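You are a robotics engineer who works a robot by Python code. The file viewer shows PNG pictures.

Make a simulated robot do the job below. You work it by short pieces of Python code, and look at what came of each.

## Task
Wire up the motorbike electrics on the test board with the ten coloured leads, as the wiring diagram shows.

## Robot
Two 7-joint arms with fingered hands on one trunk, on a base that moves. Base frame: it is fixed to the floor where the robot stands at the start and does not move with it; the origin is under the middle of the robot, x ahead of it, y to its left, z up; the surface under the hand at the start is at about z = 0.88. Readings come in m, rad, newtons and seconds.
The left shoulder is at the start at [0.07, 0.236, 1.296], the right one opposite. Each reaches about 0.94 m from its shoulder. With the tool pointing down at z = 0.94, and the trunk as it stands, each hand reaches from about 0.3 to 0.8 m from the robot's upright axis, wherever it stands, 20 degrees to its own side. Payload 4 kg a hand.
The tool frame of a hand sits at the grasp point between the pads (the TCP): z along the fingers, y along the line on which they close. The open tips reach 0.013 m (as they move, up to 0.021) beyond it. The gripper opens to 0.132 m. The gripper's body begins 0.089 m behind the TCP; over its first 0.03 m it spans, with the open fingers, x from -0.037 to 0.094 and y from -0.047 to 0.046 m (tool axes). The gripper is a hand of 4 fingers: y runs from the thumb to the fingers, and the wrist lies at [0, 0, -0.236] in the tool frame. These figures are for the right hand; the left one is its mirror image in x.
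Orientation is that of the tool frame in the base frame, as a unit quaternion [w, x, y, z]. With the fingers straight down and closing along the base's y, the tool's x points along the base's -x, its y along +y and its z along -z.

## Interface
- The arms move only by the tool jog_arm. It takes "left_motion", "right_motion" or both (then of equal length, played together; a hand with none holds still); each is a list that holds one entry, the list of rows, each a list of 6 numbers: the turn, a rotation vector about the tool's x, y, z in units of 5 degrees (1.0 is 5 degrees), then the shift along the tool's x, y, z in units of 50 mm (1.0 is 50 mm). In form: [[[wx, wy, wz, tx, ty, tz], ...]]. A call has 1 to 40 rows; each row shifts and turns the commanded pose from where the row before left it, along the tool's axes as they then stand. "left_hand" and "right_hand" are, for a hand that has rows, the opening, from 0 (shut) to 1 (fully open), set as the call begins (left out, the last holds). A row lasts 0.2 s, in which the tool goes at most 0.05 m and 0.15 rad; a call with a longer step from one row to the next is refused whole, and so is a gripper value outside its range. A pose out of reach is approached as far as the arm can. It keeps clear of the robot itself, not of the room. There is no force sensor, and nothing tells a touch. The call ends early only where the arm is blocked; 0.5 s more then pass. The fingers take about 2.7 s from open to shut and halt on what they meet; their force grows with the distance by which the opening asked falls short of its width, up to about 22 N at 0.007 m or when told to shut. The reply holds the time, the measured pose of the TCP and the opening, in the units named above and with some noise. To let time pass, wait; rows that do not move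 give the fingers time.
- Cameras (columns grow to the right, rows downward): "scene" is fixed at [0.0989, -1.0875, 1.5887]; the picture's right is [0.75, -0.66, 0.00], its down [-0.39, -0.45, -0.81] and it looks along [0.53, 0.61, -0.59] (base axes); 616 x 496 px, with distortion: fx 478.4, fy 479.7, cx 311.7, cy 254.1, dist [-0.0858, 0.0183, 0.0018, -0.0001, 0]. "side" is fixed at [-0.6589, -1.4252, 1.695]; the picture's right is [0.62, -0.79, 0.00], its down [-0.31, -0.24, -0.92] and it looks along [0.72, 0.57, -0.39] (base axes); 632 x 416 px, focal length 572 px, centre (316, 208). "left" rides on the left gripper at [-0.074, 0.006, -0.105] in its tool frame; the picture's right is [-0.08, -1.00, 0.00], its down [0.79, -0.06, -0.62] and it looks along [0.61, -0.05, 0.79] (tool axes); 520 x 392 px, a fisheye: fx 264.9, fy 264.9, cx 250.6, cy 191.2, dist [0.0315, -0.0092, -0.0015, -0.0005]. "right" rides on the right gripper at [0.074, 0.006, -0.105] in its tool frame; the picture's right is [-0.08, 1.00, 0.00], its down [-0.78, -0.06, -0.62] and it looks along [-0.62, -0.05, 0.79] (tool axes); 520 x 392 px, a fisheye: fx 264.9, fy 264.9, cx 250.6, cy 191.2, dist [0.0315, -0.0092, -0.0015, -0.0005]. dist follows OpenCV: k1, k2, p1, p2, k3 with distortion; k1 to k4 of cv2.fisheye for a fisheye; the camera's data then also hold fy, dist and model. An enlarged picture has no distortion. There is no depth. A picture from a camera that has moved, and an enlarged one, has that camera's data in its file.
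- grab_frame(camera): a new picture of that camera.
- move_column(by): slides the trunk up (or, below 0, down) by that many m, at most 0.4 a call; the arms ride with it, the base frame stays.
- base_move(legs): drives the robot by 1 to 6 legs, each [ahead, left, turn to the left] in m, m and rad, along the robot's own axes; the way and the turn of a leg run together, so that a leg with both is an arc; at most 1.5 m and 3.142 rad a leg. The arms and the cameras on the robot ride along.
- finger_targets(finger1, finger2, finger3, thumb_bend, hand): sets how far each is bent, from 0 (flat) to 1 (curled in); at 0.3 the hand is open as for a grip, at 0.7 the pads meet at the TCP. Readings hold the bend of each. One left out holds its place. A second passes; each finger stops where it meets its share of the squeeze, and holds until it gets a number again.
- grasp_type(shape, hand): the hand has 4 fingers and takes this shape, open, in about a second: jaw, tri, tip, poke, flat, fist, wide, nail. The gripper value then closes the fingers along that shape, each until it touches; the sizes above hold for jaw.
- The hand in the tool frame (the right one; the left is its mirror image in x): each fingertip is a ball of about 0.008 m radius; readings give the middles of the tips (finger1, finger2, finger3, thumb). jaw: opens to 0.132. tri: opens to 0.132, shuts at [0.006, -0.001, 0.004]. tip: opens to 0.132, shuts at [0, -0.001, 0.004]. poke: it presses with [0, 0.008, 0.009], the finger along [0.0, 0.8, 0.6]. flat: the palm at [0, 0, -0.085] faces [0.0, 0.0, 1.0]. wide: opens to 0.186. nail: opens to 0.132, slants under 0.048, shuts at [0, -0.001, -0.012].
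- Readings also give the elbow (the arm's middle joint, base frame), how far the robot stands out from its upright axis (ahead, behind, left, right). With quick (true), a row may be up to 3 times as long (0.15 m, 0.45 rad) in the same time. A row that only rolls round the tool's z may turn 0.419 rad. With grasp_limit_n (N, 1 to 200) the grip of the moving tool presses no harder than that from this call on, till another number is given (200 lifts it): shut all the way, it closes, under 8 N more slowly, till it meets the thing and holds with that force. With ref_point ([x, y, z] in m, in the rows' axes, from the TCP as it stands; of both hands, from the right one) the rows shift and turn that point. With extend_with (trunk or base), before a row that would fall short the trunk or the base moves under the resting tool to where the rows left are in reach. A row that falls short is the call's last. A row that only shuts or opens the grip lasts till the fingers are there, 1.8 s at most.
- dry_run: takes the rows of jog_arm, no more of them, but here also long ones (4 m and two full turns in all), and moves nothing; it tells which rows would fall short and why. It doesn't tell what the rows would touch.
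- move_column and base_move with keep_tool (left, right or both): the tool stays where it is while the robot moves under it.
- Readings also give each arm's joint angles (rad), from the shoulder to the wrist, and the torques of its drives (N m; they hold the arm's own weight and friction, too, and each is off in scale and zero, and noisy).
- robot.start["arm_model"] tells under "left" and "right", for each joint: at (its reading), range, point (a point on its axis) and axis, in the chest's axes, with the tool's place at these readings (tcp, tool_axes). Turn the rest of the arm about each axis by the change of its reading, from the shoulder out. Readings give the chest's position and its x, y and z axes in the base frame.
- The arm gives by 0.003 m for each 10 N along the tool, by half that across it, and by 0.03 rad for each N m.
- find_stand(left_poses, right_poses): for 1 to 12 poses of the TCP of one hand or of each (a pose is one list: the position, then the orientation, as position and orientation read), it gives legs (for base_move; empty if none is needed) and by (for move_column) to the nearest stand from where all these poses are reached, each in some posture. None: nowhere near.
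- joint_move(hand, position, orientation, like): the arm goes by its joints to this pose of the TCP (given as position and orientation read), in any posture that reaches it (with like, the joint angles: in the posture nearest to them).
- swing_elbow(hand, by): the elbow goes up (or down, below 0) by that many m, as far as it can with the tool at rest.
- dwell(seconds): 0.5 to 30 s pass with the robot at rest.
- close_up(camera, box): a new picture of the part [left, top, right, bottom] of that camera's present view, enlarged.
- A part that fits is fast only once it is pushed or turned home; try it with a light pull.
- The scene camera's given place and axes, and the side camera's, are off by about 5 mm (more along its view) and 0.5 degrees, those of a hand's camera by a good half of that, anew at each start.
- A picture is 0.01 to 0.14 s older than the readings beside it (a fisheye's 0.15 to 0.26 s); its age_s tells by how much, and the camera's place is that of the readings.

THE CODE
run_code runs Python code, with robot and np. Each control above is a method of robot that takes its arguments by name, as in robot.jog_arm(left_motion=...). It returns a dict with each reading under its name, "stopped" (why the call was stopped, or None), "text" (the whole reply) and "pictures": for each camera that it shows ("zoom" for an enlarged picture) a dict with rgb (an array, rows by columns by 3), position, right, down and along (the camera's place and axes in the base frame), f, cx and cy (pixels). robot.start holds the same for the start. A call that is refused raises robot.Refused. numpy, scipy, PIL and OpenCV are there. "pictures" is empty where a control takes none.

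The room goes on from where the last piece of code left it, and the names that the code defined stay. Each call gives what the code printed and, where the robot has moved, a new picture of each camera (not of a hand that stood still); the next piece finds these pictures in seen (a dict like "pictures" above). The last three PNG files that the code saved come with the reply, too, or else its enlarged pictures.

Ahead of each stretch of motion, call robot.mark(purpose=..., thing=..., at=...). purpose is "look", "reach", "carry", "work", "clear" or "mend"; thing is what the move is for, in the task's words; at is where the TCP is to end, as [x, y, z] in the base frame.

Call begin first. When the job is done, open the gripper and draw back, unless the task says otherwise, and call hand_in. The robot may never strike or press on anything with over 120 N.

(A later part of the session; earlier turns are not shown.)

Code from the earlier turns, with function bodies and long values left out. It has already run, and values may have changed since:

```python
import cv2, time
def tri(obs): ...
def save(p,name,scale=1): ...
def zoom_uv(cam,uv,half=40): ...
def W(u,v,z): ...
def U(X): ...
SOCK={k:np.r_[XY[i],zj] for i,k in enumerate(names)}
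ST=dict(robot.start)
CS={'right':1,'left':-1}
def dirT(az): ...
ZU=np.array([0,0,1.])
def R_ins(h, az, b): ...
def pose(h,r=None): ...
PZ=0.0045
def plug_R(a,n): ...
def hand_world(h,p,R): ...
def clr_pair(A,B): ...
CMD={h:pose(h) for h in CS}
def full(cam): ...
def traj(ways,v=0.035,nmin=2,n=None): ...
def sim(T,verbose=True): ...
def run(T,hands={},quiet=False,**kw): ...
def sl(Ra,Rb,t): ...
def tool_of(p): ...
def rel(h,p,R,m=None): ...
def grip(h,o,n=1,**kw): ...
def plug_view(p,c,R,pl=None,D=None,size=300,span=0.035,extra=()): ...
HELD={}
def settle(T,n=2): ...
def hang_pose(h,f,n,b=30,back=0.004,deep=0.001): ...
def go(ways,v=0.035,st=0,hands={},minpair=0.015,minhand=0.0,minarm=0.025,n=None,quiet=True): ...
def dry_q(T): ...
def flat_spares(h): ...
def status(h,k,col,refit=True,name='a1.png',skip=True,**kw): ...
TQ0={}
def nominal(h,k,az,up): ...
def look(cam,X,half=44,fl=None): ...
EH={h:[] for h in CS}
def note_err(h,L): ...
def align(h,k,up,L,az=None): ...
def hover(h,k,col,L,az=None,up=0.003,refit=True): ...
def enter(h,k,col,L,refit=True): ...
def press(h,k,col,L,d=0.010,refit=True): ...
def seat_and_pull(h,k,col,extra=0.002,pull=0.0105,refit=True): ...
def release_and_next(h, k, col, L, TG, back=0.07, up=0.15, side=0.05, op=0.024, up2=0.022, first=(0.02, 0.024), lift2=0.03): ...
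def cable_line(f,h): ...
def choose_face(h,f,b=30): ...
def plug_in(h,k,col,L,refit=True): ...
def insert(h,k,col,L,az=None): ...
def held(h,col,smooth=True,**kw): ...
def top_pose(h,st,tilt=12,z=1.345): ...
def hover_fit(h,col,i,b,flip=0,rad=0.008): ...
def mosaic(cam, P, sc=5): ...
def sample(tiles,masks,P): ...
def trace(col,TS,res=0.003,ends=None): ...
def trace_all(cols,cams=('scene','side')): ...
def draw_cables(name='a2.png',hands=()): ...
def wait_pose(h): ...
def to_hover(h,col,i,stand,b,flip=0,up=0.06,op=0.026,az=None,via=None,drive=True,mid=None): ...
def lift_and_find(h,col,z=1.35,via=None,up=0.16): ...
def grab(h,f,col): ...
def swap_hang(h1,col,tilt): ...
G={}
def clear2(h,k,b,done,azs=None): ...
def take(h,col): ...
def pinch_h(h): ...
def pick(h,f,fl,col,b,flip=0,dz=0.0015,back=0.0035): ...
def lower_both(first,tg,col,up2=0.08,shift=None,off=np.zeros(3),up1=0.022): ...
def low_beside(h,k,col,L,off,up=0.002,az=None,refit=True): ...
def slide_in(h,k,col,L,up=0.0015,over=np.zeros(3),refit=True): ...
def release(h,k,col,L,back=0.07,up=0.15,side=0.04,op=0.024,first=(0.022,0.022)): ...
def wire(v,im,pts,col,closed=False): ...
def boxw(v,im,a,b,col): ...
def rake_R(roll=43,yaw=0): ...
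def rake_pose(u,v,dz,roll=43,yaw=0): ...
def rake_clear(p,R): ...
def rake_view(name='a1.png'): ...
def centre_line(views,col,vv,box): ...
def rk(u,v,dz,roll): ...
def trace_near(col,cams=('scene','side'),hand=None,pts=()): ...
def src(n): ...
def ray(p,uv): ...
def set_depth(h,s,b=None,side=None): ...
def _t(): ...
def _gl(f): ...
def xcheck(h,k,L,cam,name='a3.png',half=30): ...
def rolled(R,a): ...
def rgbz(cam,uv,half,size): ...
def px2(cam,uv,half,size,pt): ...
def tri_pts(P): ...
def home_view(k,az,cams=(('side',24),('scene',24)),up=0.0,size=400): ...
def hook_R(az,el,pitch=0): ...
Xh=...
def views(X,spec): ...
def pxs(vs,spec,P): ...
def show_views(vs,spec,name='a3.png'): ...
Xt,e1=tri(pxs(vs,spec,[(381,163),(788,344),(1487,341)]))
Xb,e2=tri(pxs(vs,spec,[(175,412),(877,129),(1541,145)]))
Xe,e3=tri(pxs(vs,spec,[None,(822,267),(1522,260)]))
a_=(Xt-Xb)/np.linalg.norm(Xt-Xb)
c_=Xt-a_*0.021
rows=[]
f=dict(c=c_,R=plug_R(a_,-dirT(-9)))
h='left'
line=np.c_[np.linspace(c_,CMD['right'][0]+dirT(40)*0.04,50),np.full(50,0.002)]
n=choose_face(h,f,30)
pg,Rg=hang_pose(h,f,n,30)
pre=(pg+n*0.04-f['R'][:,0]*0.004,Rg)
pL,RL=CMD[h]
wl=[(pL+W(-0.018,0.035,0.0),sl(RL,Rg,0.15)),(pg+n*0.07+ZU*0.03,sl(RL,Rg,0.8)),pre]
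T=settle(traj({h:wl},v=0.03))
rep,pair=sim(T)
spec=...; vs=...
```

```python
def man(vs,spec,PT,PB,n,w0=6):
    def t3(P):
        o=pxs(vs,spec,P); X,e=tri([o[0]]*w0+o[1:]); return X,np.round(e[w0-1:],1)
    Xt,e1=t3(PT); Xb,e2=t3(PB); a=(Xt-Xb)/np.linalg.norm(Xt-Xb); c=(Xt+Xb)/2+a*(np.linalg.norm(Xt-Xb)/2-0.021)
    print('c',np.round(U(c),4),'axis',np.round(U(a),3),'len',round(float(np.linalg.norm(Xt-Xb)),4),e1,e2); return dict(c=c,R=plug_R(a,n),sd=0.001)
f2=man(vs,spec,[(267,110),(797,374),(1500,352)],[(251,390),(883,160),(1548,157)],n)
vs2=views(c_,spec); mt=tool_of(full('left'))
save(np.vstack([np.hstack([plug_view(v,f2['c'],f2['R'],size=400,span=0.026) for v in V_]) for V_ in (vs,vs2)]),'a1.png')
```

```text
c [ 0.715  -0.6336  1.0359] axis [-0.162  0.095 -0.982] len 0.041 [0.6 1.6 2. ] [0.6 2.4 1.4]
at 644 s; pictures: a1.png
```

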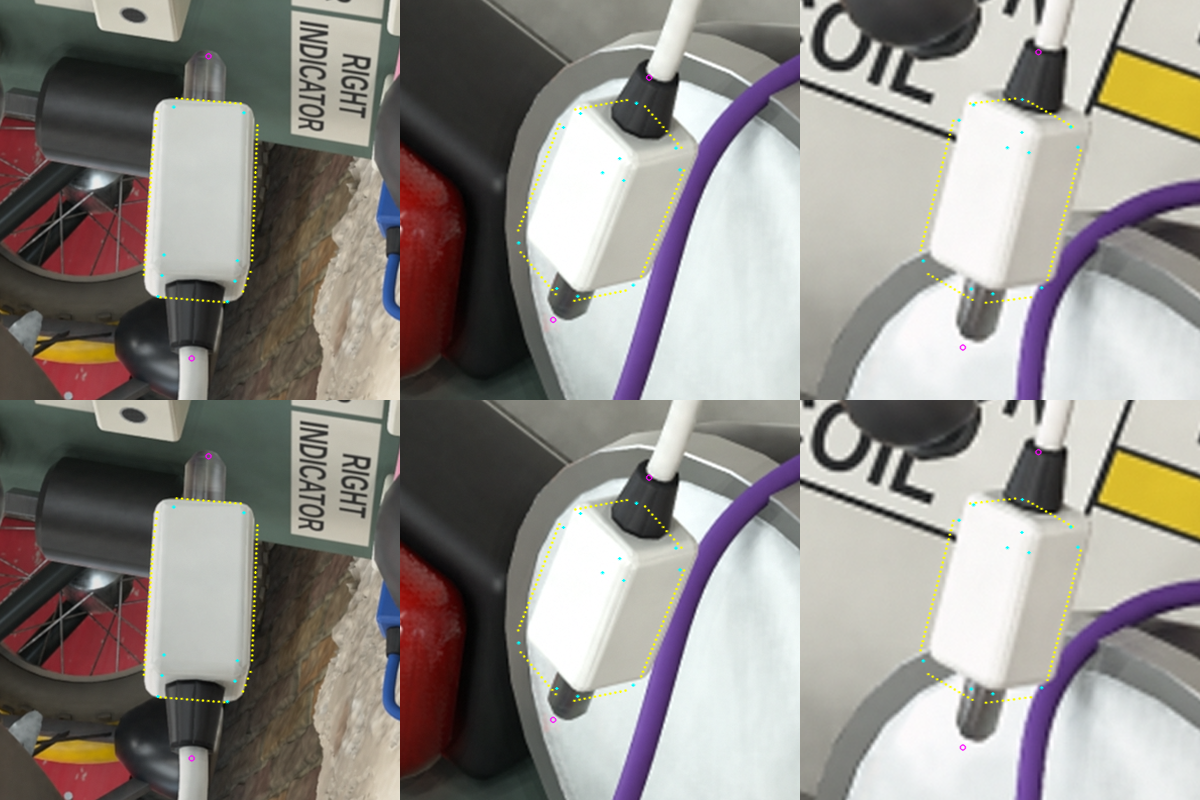

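```python
pg,Rg=hang_pose(h,f2,n,30,deep=0.0012); T=settle(traj({h:[rel(h,pg,Rg,mt)]},v=0.013))
if dry_q(T): run(T,hands={h:0.026/0.132})
spec=(('left',50,(500,500)),('scene',26,(620,500)),('side',26,(760,500))); vs=views(f2['c'],spec); show_views(vs,spec); mt=tool_of(full('left'))
print(np.round((mt[0]+mt[1]@[0,-0.001,PZ]-f2['c'])@f2['R']*1000,1))
def tips_over(h,vs,mt,f,name='a1.png'):
    ims=[]
    for v in vs:
        ex=[(mt[0]+mt[1]@np.array(ST[h+'_fingertips'][i]),(0,255,0)) for i in (1,3)]
        ims.append(plug_view(v,f['c'],f['R'],size=500,span=0.036,extra=ex))
    save(np.hstack(ims),name)
tips_over(h,vs,mt,f2)
```

```text
ran left t 645.6 err [-0.9  1.6 -0.6] 0.35 open 0.0267 q [ 1.75  0.02 -2.23  1.02 -0.68  0.87 -0.35]
[-3.7  0.1 -1.2]
at 646 s; pictures: scene, left, side, a3.png, a1.png
```

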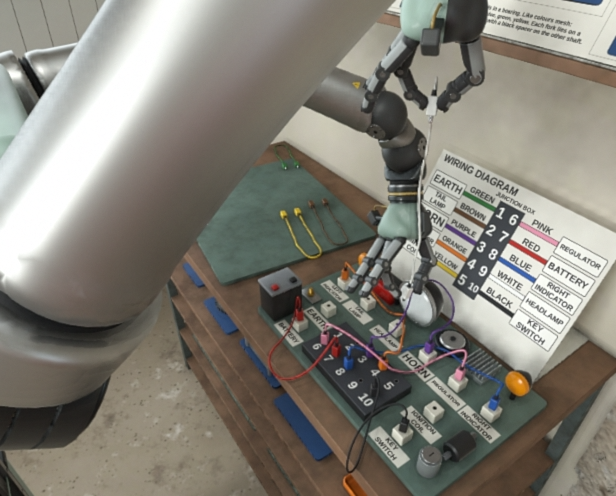

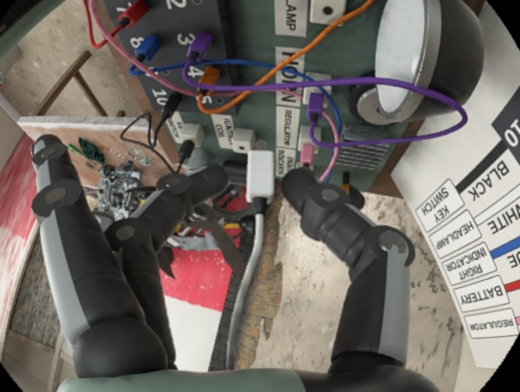

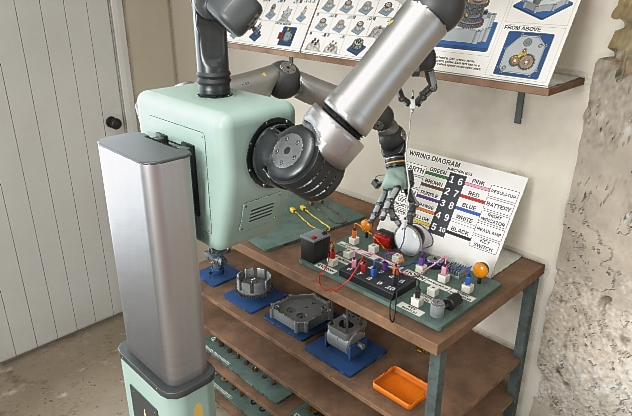

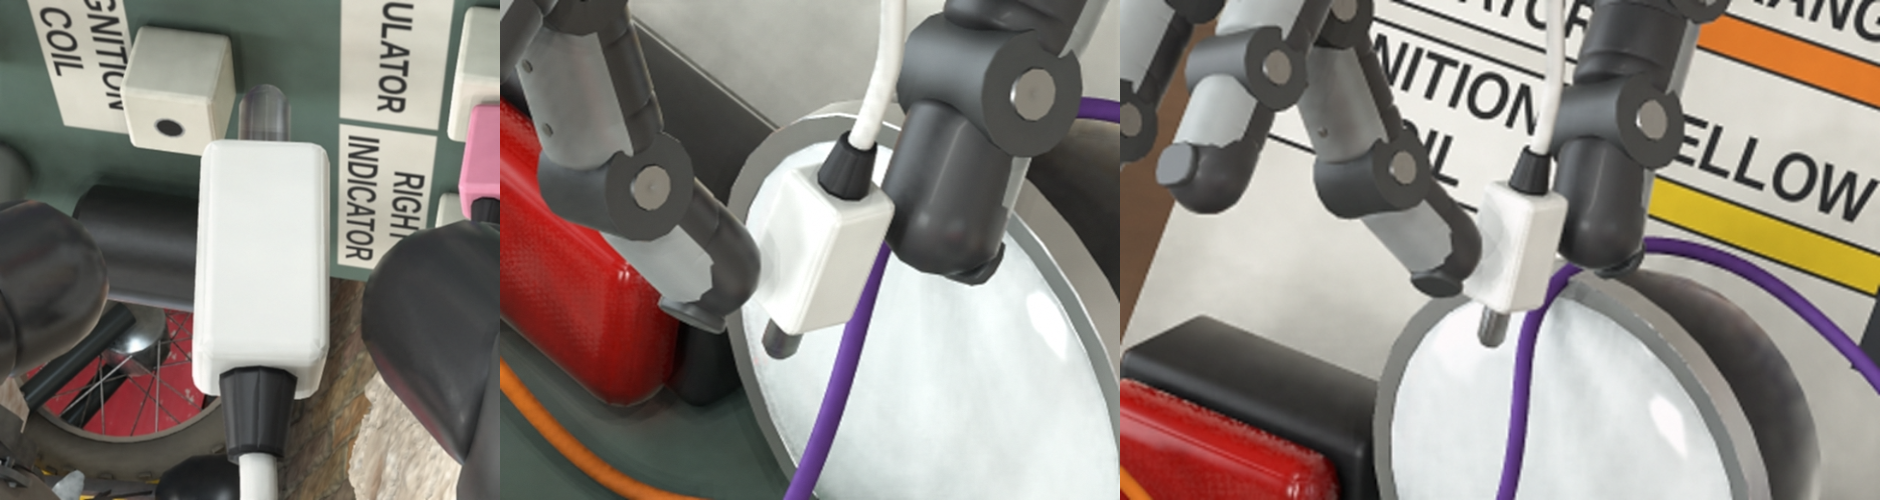

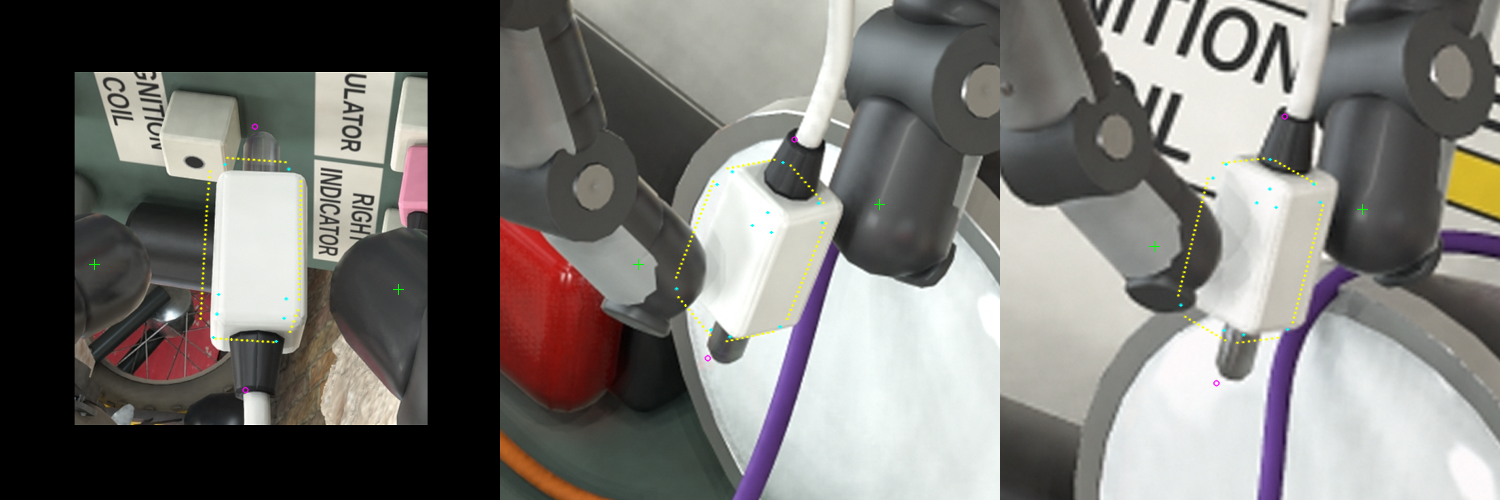

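```python
f3=man(vs,spec,[(264,86),(779,356),(1491,345)],[(258,455),(862,147),(1538,153)],n)
print(np.round((mt[0]+mt[1]@[0,-0.001,PZ]-f3['c'])@f3['R']*1000,1))
a=mt[1].T@f3['R'][:,0]; HELD[h]=dict(c=(f3['c']-mt[0])@mt[1],b=float(np.degrees(np.arctan2(a[0]*CS[h],a[2]))),occ=False); G['sd']=0.001
r=grip(h,0.0); HELD[h]['c'][1]=-0.001; HELD[h]['ds']=[]
for i in range(3): z,f=held(h,'white',smooth=False)
save(np.hstack([plug_view(z,f['c'],f['R'],size=500,span=0.026),cv2.resize(look('scene',f['c'],26)['rgb'],(620,500)),cv2.resize(look('side',f['c'],26)['rgb'],(760,500))]),'a1.png'); print(np.round(np.array(HELD[h]['ds'])*1000,1))
```

```text
c [ 0.7163 -0.6351  1.036 ] axis [-0.172  0.098 -0.98 ] len 0.0415 [0.3 0.7 1.1] [0.  0.3 0.3]
[-3.2  1.6  0. ]
 grip left t 647.3 open 0.0098 [0.16, 0.69, 0.13, 0.67] [-0.0009, 0.0113, 0.0037] [-0.0002, -0.0133, 0.0025]
 held left b 29.3 side -0.9 pinch [-1.1 -0.7 -2.7] tip [-13.2  -0.7  22.4] dd -3.4 q [3.9, 5.0, 3.2] 0.5 2.2
 held left b 29.2 side 0.0 pinch [-1.5 -0.5 -2.1] tip [-12.8  -0.5  23.1] dd 0.7 q [3.6, 4.6, 3.7] 0.5 2.1
 held left b 28.8 side -0.9 pinch [-1.  -0.6 -2.8] tip [-13.1  -0.7  22.5] dd -0.8 q [4.0, 5.0, 3.5] 0.5 2.1
[14.8 15.6 14.9]
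at 647 s; pictures: scene, left, side, a1.png
```

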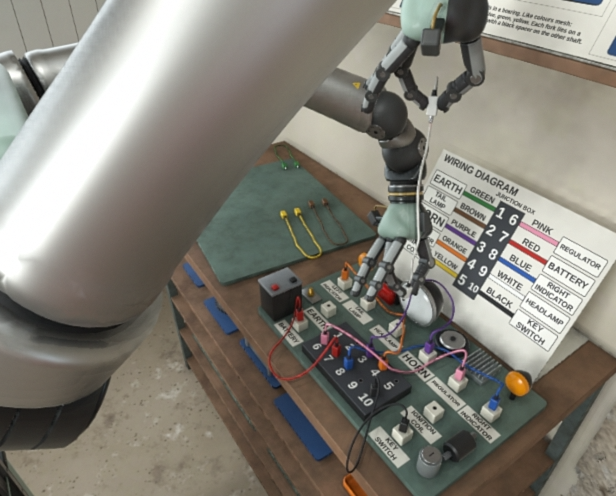

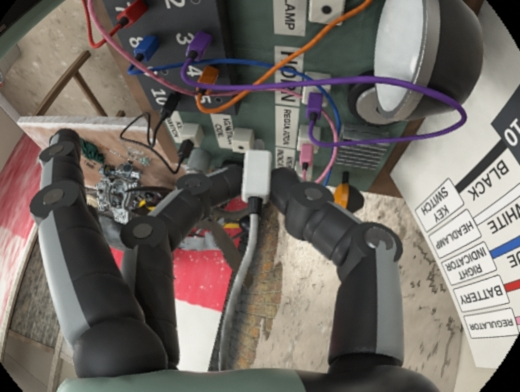

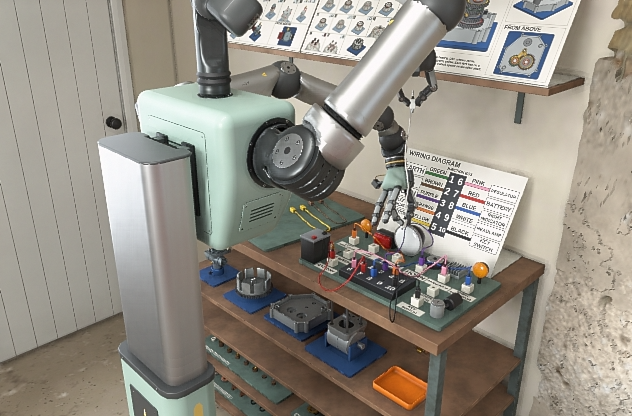

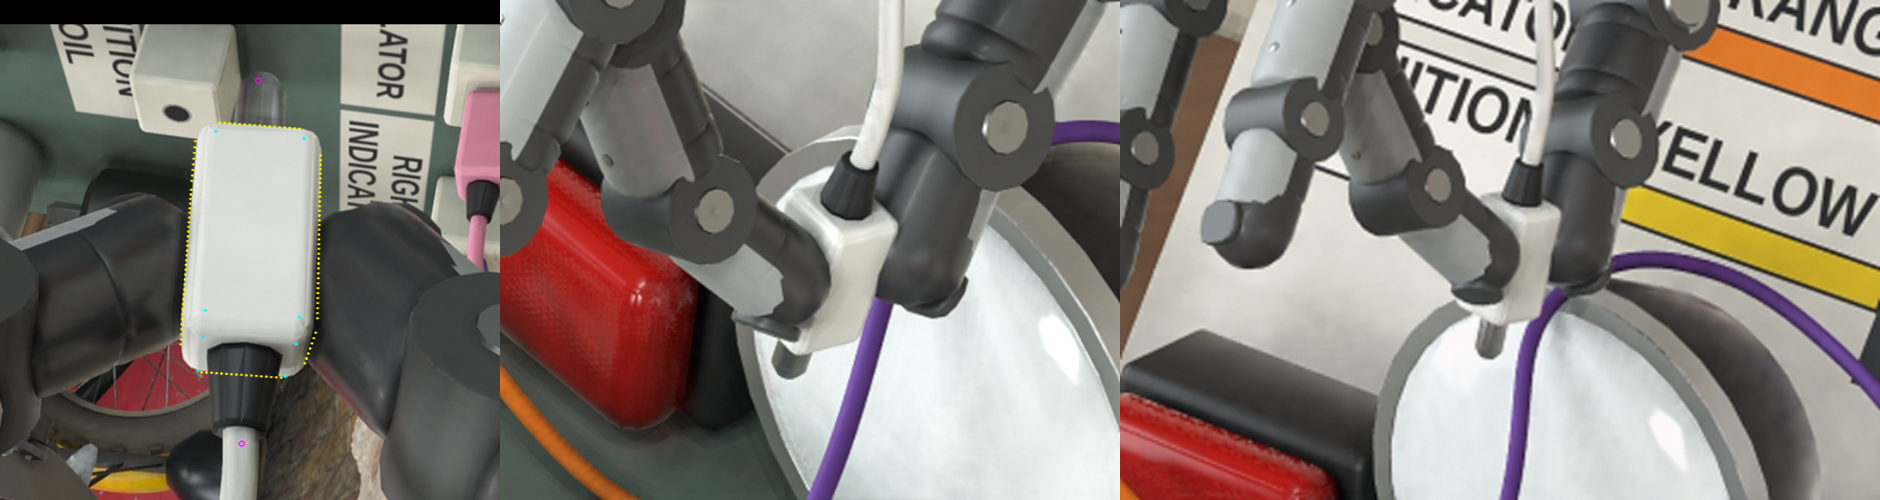

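```python
h='left'; k='HEAD'; HELD[h]=set_depth(h,0.0162); HELD[h]['ds']=[0.0162]*5
for h_ in CS: flat_spares(h_)
p_,R_=nominal(h,k,-28,0.050); tg=rel(h,p_+W(-0.004,0.016,0),R_,pose(h)); pL,RL=CMD[h]
wl=[(W(0.725,-0.595,1.04),sl(RL,tg[1],0.6)),(tg[0]+ZU*0.02,tg[1]),tg]
wr=[(W(0.745,-0.725,1.30),R_ins('right',52,24)),(W(0.775,-0.755,1.19),R_ins('right',62,32))]
T=settle(traj({'left':wl,'right':wr},v=0.03)); rep,pair=sim(T)
print([round(float(np.linalg.norm(a_[0]-b_[0])),3) for a_,b_ in zip(T['left'],T['right'])])
robot.mark(purpose='carry',thing='white plug to socket HEADLAMP',at=[float(x) for x in SOCK[k]+ZU*0.017])
if pair>0.02 and min(rep[h_][2] for h_ in CS)>0.005 and min(rep[h_][1] for h_ in CS)>0.04 and dry_q(T):
    run(T); L=status(h,k,'white',skip=False,refit=False)
    save(look('scene',W(0.72,-0.65,1.08),130)['rgb'],'a2.png')
```

```text
sim left jm,arm,hand,err [0.416 0.111 0.027 0.   ] [ 1.38  0.32 -1.62  1.52 -1.03 -0.49  0.58]
 sim right jm,arm,hand,err [0.223 0.093 0.084 0.   ] [ 1.83  0.79 -1.73  1.46 -1.07  0.38 -0.28]
 sim rows 20 pair 0.058
[0.341, 0.336, 0.328, 0.319, 0.312, 0.305, 0.298, 0.293, 0.288, 0.282, 0.275, 0.27, 0.264, 0.259, 0.254, 0.253, 0.257, 0.26, 0.26, 0.26]
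 ran left t 653.8 err [-1.4  1.3 -0.6] 0.52 open 0.1015 q [ 1.64  0.26 -2.    1.59 -0.81 -0.32  0.79]
 ran right t 653.8 err [-1.9  1.3  1.3] 0.31 open 0.1022 q [ 2.09  0.74 -2.17  1.55 -0.74  0.5  -0.09]
  HEAD: up0 42.9 fwd -11.5 lat 11.5 up 50.7 tilt f0.1 l1.4 holes 3 F -0.0
at 654 s; pictures: scene, right, left, side, a1.png, a2.png
```

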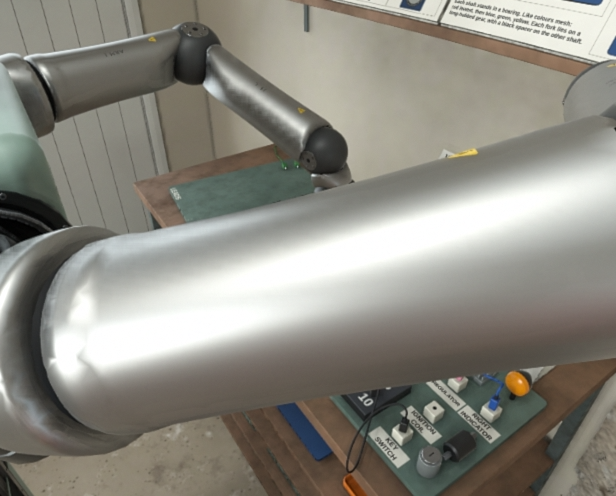

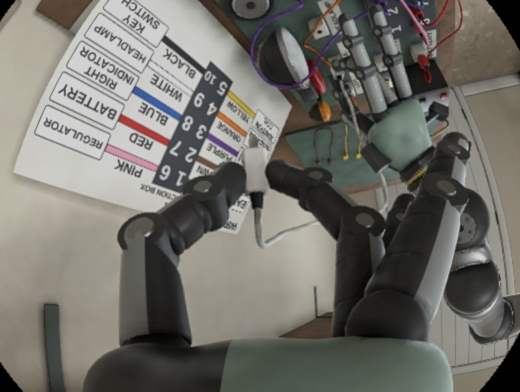

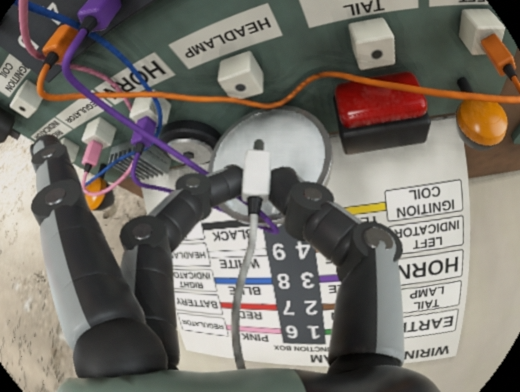

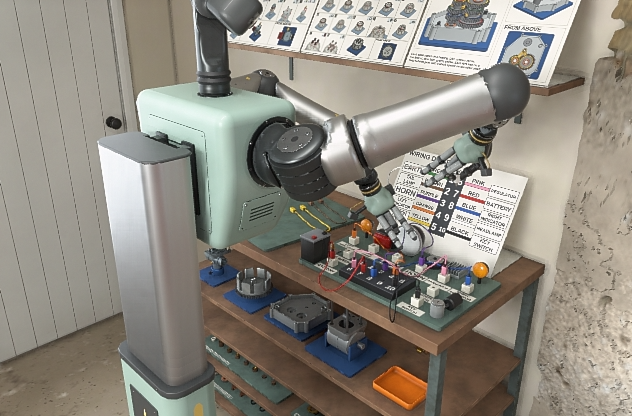

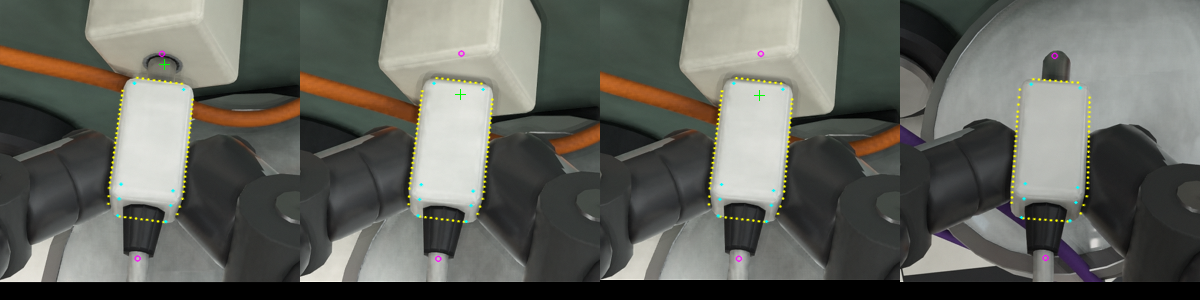

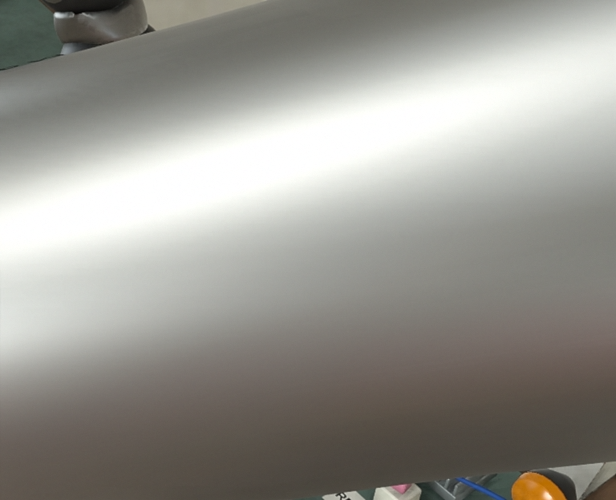

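```python
TQ0.pop(h,None); EH[h]=[]; note_err(h,L); p,R=align(h,k,0.0035,L)
r=go({h:[(p+W(-0.002,0.012,0.022),R),(p+W(-0.001,0.005,0.004),R),(p,R)]},v=0.014,st=2,minhand=-0.004)
if r is not None:
    TQ0[h]=np.array(ST[h+'_joint torques']); L=status(h,k,'white',skip=False); note_err(h,L); print(np.round(np.array(HELD[h]['ds'])*1000,1))
    save(zoom_uv(h,(256,150),70),'a2.png')
    save(np.hstack([cv2.resize(look(c_,SOCK[k]+ZU*0.01,hf)['rgb'],sz) for c_,hf,sz in (('right',36,(500,500)),('side',30,(760,500)))]),'a3.png')
```

```text
held left b 28.8 side -2.0 pinch [-1.3 -0.8 -2.6] tip [-13.   -1.   22.8] dd -1.0 q [3.4, 5.0, 2.5] 0.7 2.5
  HEAD: up0 2.7 fwd -0.7 lat 1.1 up 3.2 tilt f-0.3 l1.0 holes 2 F 0.0
[16.2 16.2 16.2 16.2 16.2 15.2]
at 656 s; pictures: scene, left, side, a1.png, a2.png, a3.png
```

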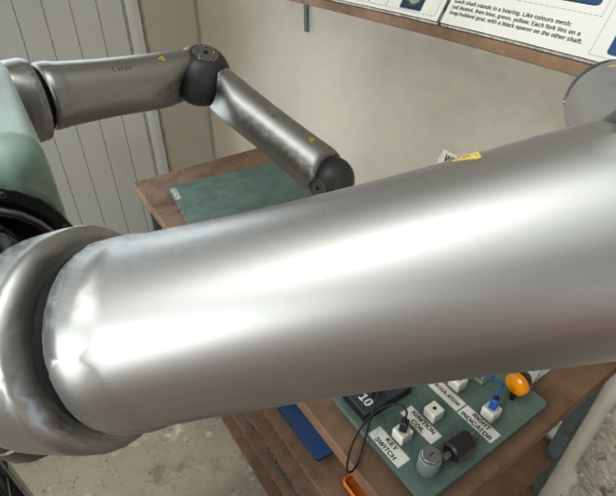

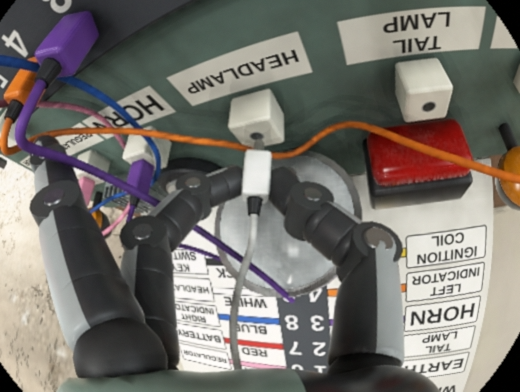

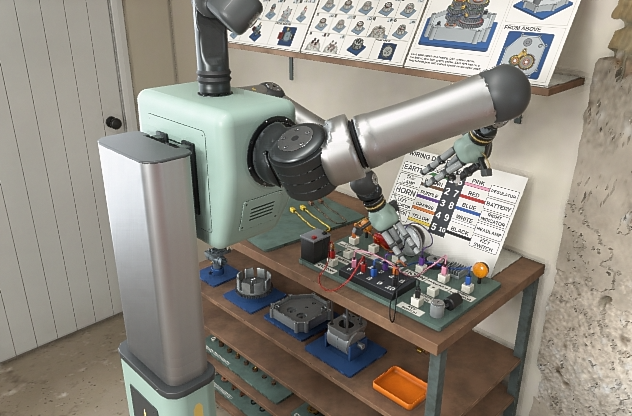

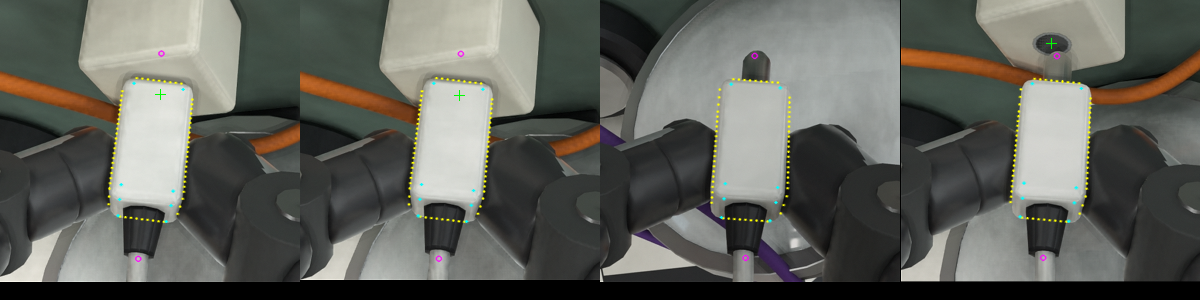

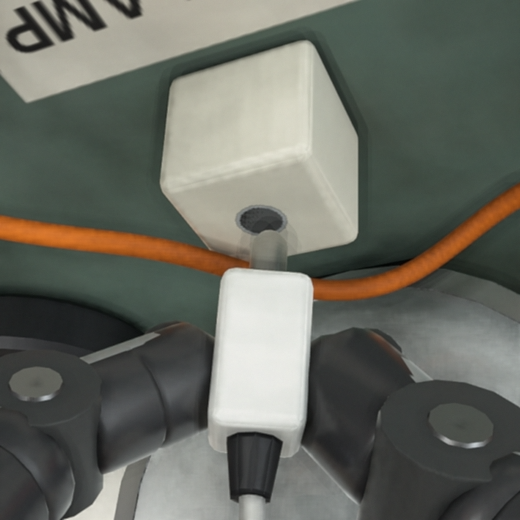

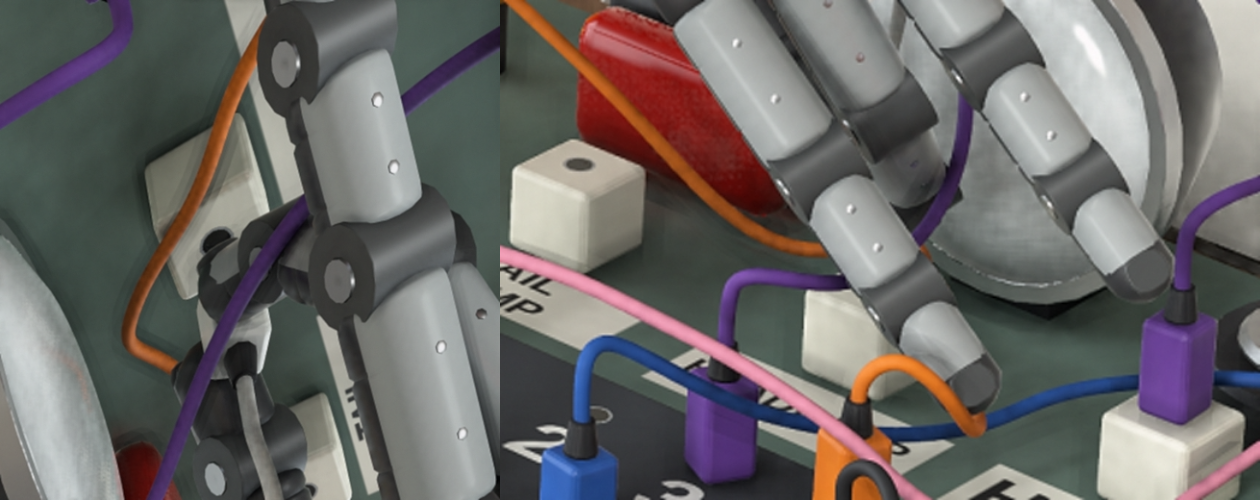

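```python
HELD[h]['ds']=[0.0158]*6; L=status(h,k,'white',skip=False); note_err(h,L)
L,ok=plug_in('left','HEAD','white',L); print(ok)
save(zoom_uv('left',(256,150),70),'a2.png')
```

```text
held left b 28.7 side -2.0 pinch [-1.2 -0.8 -2.8] tip [-13.1  -0.9  22.7] dd -1.1 q [3.2, 4.9, 2.3] 0.7 2.4
  HEAD: up0 2.8 fwd -1.0 lat 1.1 up 3.4 tilt f-0.2 l1.0 holes 2 F 0.0
 held left b 28.9 side -1.5 pinch [-0.5 -1.  -3.4] tip [-13.3  -0.5  21.7] dd -1.5 q [3.3, 3.7, 2.5] 0.7 2.5
  HEAD: up0 -2.1 fwd 0.7 lat -0.3 up -2.6 tilt f-0.1 l-0.7 holes 1 F 3.8
 held left b 29.4 side -2.2 pinch [-0.2 -1.  -2.8] tip [-12.8  -0.8  21.6] dd -1.1 q [3.0, 2.9, 2.3] 0.7 2.4
  HEAD: up0 -8.5 fwd 1.1 lat -0.3 up -9.3 tilt f-0.4 l-0.0 holes 1 F 11.9
  pressed 17.3
 held left b 29.4 side -2.3 pinch [-1.6 -1.  -2. ] tip [-12.8  -0.9  23.2] dd 0.3 q [3.4, 3.1, 2.8] 0.7 2.4
  HEAD: up0 -8.7 fwd -0.5 lat -0.9 up -8.4 tilt f-0.8 l0.1 holes 1 F -6.5
True
at 661 s; pictures: scene, left, side, a1.png, a2.png
```

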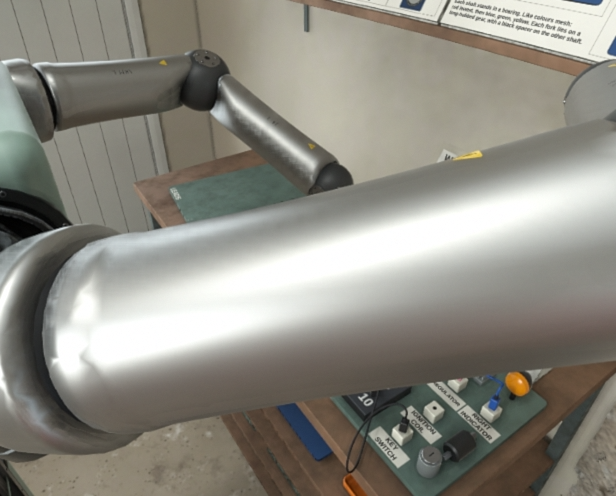

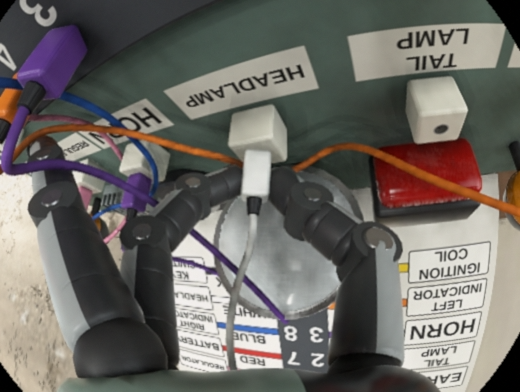

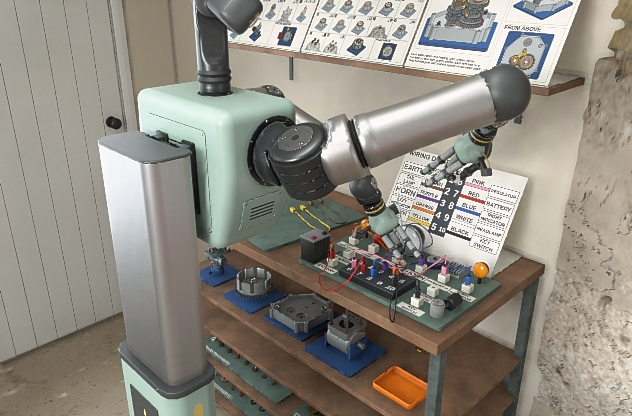

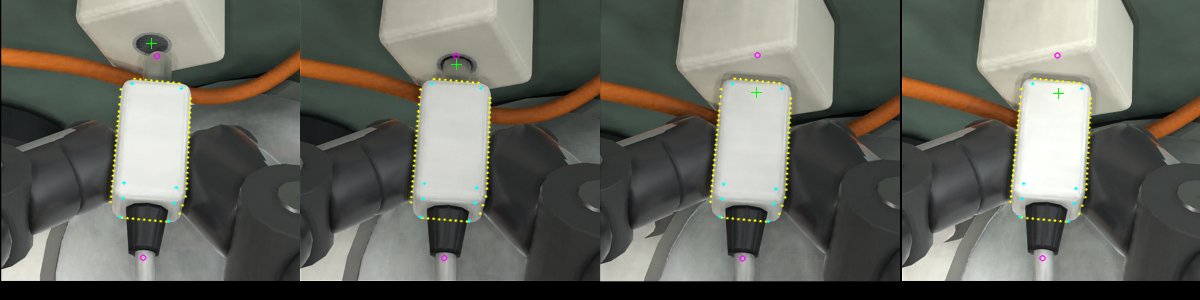

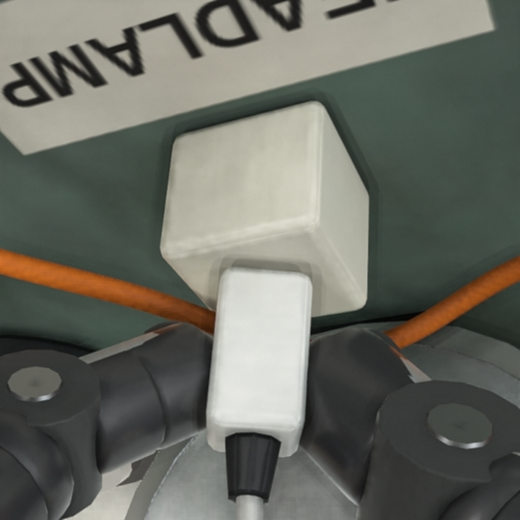

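```python
r=release('left','HEAD','white',L,back=0.09,up=0.18,side=0.10,first=(0.012,0.045))
print({h_:np.round(U(CMD[h_][0]),3) for h_ in CS})
R_=plug_R(-ZU,-dirT(-28)); c_=SOCK['HEAD']+ZU*0.012
save(np.hstack([plug_view(look(cam,c_,hf),c_,R_,size=450,span=0.034) for cam,hf in (('side',24),('left',36),('right',36))]),'a1.png')
save(look('side',W(0.72,-0.66,1.05),90)['rgb'],'a2.png')
```

```text
grip left t 662.4 open 0.0236 [0.0, 0.63, 0.03, 0.62] [-0.0002, 0.0194, 0.0057] [-0.0003, -0.0218, 0.0032]
{'right': array([ 0.775, -0.755,  1.19 ]), 'left': array([ 0.667, -0.456,  1.115])}
at 666 s; pictures: scene, left, side, a1.png, a2.png
```

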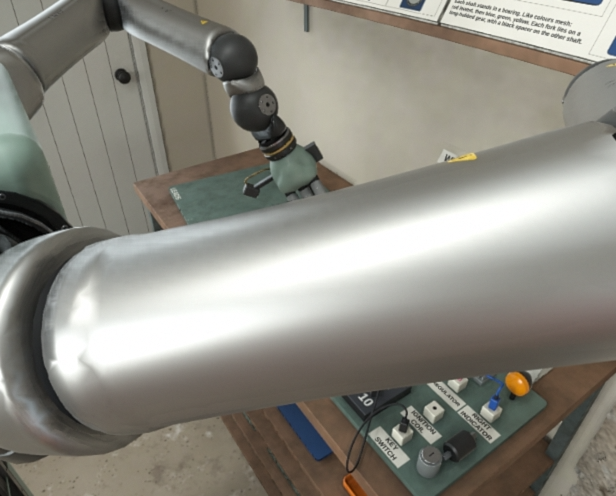

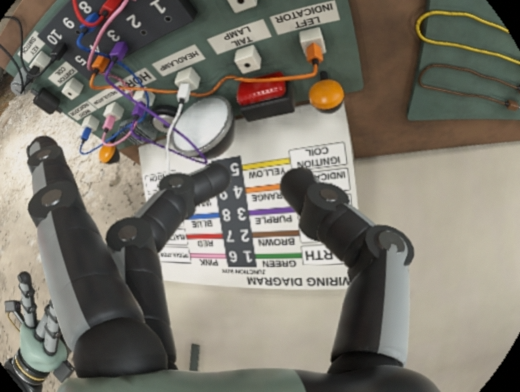

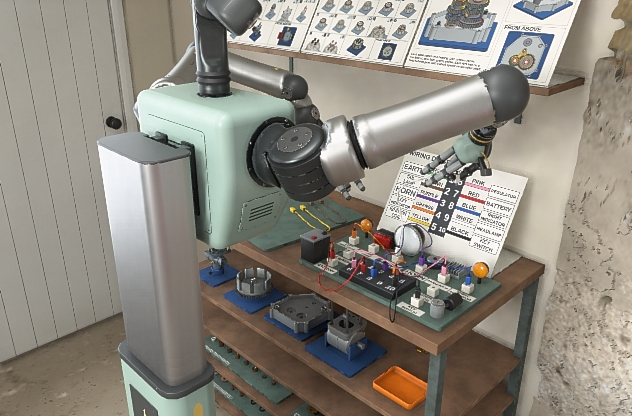

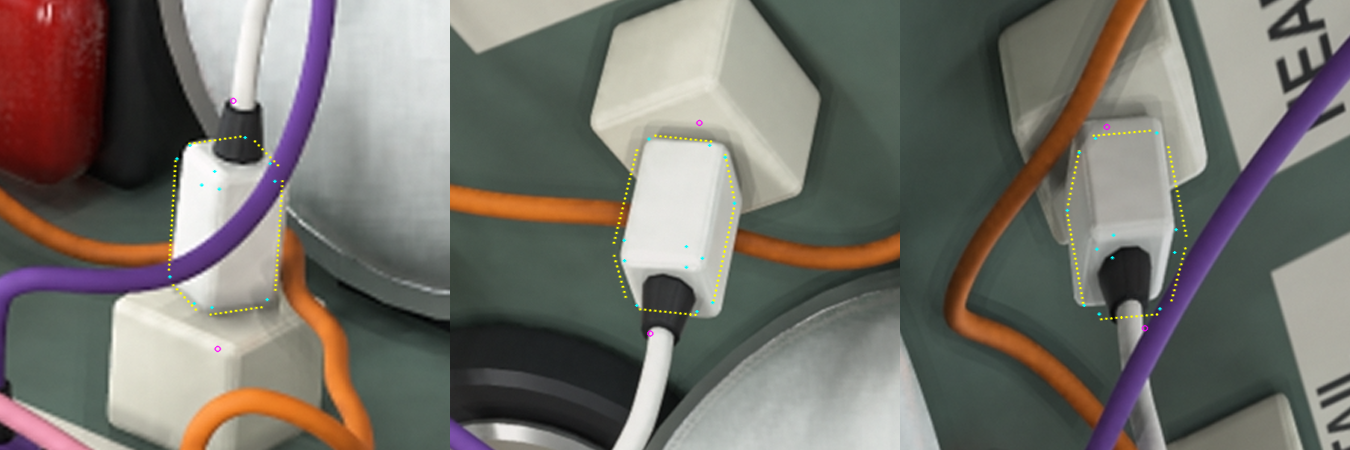

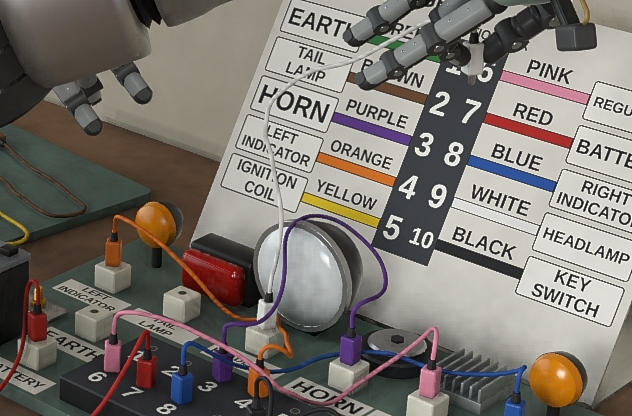

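```python
h='right'; k='9'
for i in range(2): z,f=held(h,'white')
print(np.round(np.array(HELD[h]['ds'])*1000,1))
p_,R_=nominal(h,k,66,0.022); tg=rel(h,p_,R_,pose(h))
robot.mark(purpose='carry',thing='white plug to socket 9',at=[float(x) for x in SOCK[k]+ZU*0.017])
r=go({h:[(W(0.79,-0.785,1.11),tg[1]),(W(0.75,-0.775,1.055),tg[1]),(W(0.66,-0.72,1.035),tg[1]),(tg[0]+W(0.006,-0.006,0.03),tg[1]),tg]},v=0.03,st=2,quiet=False)
if r is not None:
    L=status(h,k,'white',skip=False)
    save(look('side',W(0.68,-0.64,0.98),75)['rgb'],'a2.png'); save(look('left',W(0.68,-0.64,0.98),120)['rgb'],'a3.png')
```

```text
held right b 32.7 side -0.9 pinch [-0.9  0.8 -2.3] tip [13.8 -0.6 21.7] dd -4.1 q [1.4, 1.6, 2.5] 0.7 2.1
 held right b 31.5 side -0.9 pinch [-0.6  0.7 -2.8] tip [13.7 -0.6 21.5] dd -3.7 q [1.4, 1.6, 2.6] 0.7 2.1
[17.3 17.3 17.5 17.7 17.6 13.9 13.7]
 sim right jm,arm,hand,err [0.474 0.091 0.037 0.   ] [ 1.1   0.92 -1.45  2.   -0.88 -0.25 -0.29]
 sim rows 19 pair 0.129
 ran right t 670.1 err [-1.   2.2  0. ] 0.17 open 0.1027 q [ 1.65  0.83 -2.18  2.04 -0.5  -0.16 -0.11]
 held right b 33.0 side -0.5 pinch [-2.9  0.6  1.2] tip [12.  -0.6 25.2] dd 1.5 q [2.2, 3.6, 3.1] 0.7 1.8
  9: up0 21.5 fwd -0.3 lat 0.5 up 21.7 tilt f-1.8 l-0.5 holes 3 F 0.0
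at 670 s; pictures: scene, right, side, a1.png, a2.png, a3.png
```

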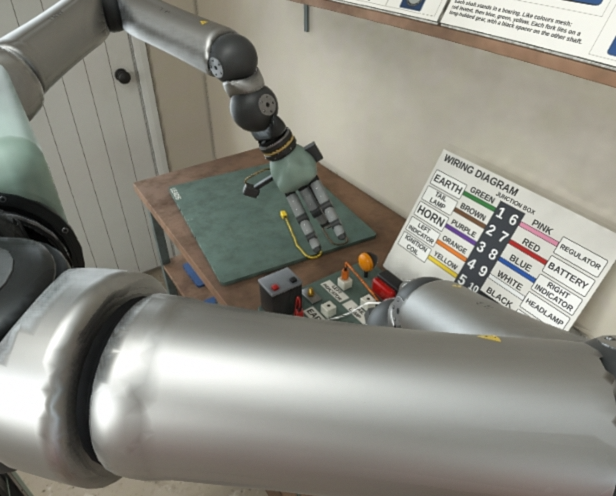

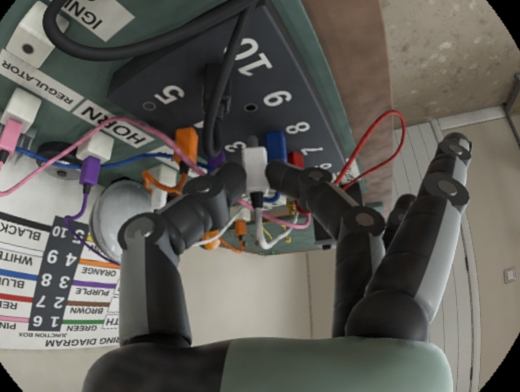

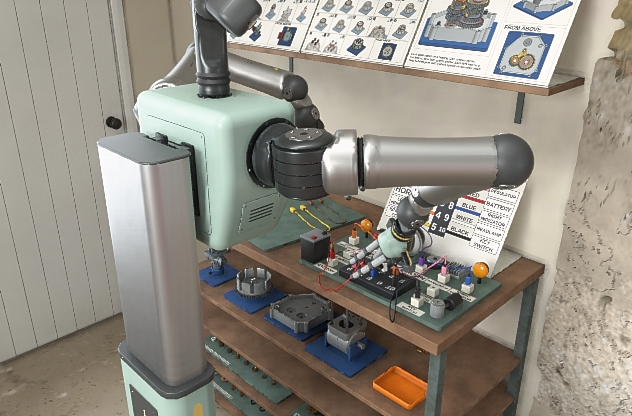

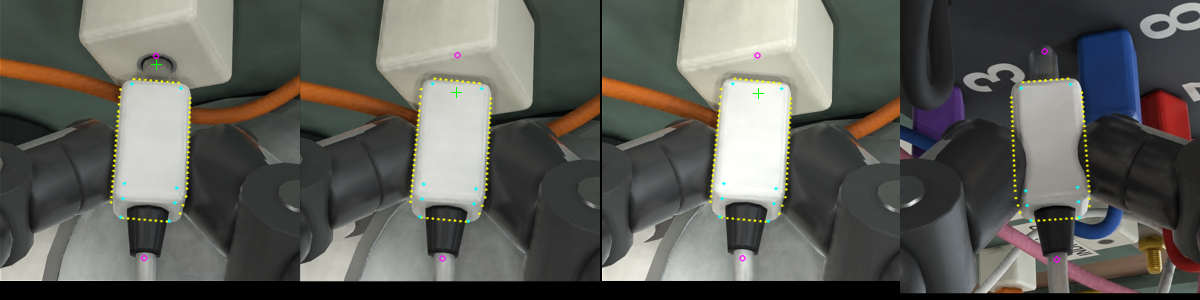

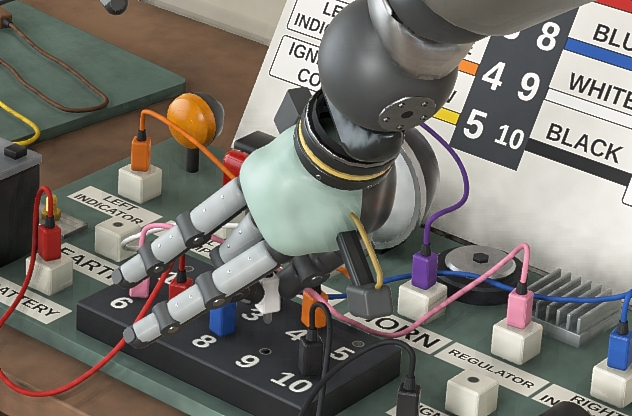

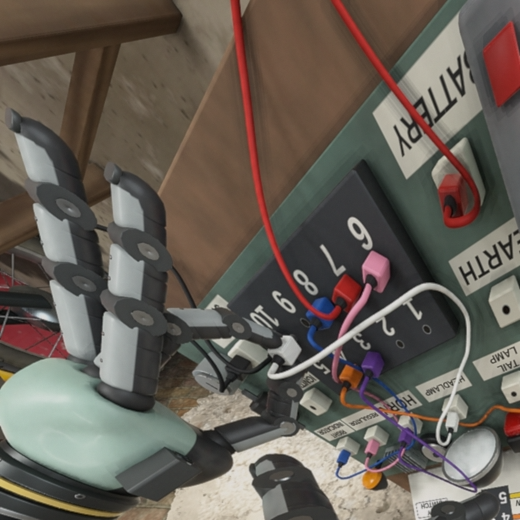

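```python
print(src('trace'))
zl=look('left',W(0.66,-0.57,0.94),70); zs=look('side',W(0.66,-0.57,0.94),45); zr=look('right',W(0.66,-0.57,0.95),70); zc=look('scene',W(0.67,-0.55,0.94),45)
save(np.hstack([zl['rgb'],zr['rgb']]),'a1.png'); save(zs['rgb'],'a2.png'); save(zc['rgb'],'a3.png')
```

```text
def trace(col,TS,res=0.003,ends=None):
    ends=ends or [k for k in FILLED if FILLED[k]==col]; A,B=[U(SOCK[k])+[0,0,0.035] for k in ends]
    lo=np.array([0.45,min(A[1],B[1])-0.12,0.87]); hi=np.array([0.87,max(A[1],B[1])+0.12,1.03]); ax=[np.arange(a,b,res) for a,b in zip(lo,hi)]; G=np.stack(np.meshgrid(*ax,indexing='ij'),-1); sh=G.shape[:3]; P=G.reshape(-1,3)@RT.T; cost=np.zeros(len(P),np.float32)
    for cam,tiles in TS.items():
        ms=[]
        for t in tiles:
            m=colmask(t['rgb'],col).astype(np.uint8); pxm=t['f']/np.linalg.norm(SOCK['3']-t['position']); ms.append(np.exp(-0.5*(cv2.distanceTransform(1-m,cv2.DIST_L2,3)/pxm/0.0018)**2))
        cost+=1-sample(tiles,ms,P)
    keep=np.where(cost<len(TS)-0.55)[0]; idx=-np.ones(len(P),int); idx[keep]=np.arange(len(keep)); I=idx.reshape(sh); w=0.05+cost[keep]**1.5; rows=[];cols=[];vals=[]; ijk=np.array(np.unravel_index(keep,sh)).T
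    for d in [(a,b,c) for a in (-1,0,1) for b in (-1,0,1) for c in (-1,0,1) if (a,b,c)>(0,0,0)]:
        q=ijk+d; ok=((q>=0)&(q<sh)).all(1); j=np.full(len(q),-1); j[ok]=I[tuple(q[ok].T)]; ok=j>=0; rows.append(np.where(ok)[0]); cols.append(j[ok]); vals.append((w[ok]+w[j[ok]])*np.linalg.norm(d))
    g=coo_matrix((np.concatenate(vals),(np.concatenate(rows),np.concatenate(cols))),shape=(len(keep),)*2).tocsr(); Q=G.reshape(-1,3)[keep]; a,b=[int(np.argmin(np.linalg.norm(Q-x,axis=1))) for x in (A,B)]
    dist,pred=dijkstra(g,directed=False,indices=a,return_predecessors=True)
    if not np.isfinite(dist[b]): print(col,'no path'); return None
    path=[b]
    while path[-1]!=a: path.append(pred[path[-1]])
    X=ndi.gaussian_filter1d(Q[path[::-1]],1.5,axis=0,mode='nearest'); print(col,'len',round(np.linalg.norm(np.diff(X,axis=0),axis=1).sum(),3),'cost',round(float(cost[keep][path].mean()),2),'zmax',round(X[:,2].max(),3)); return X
at 670 s; pictures: a1.png, a2.png, a3.png
```

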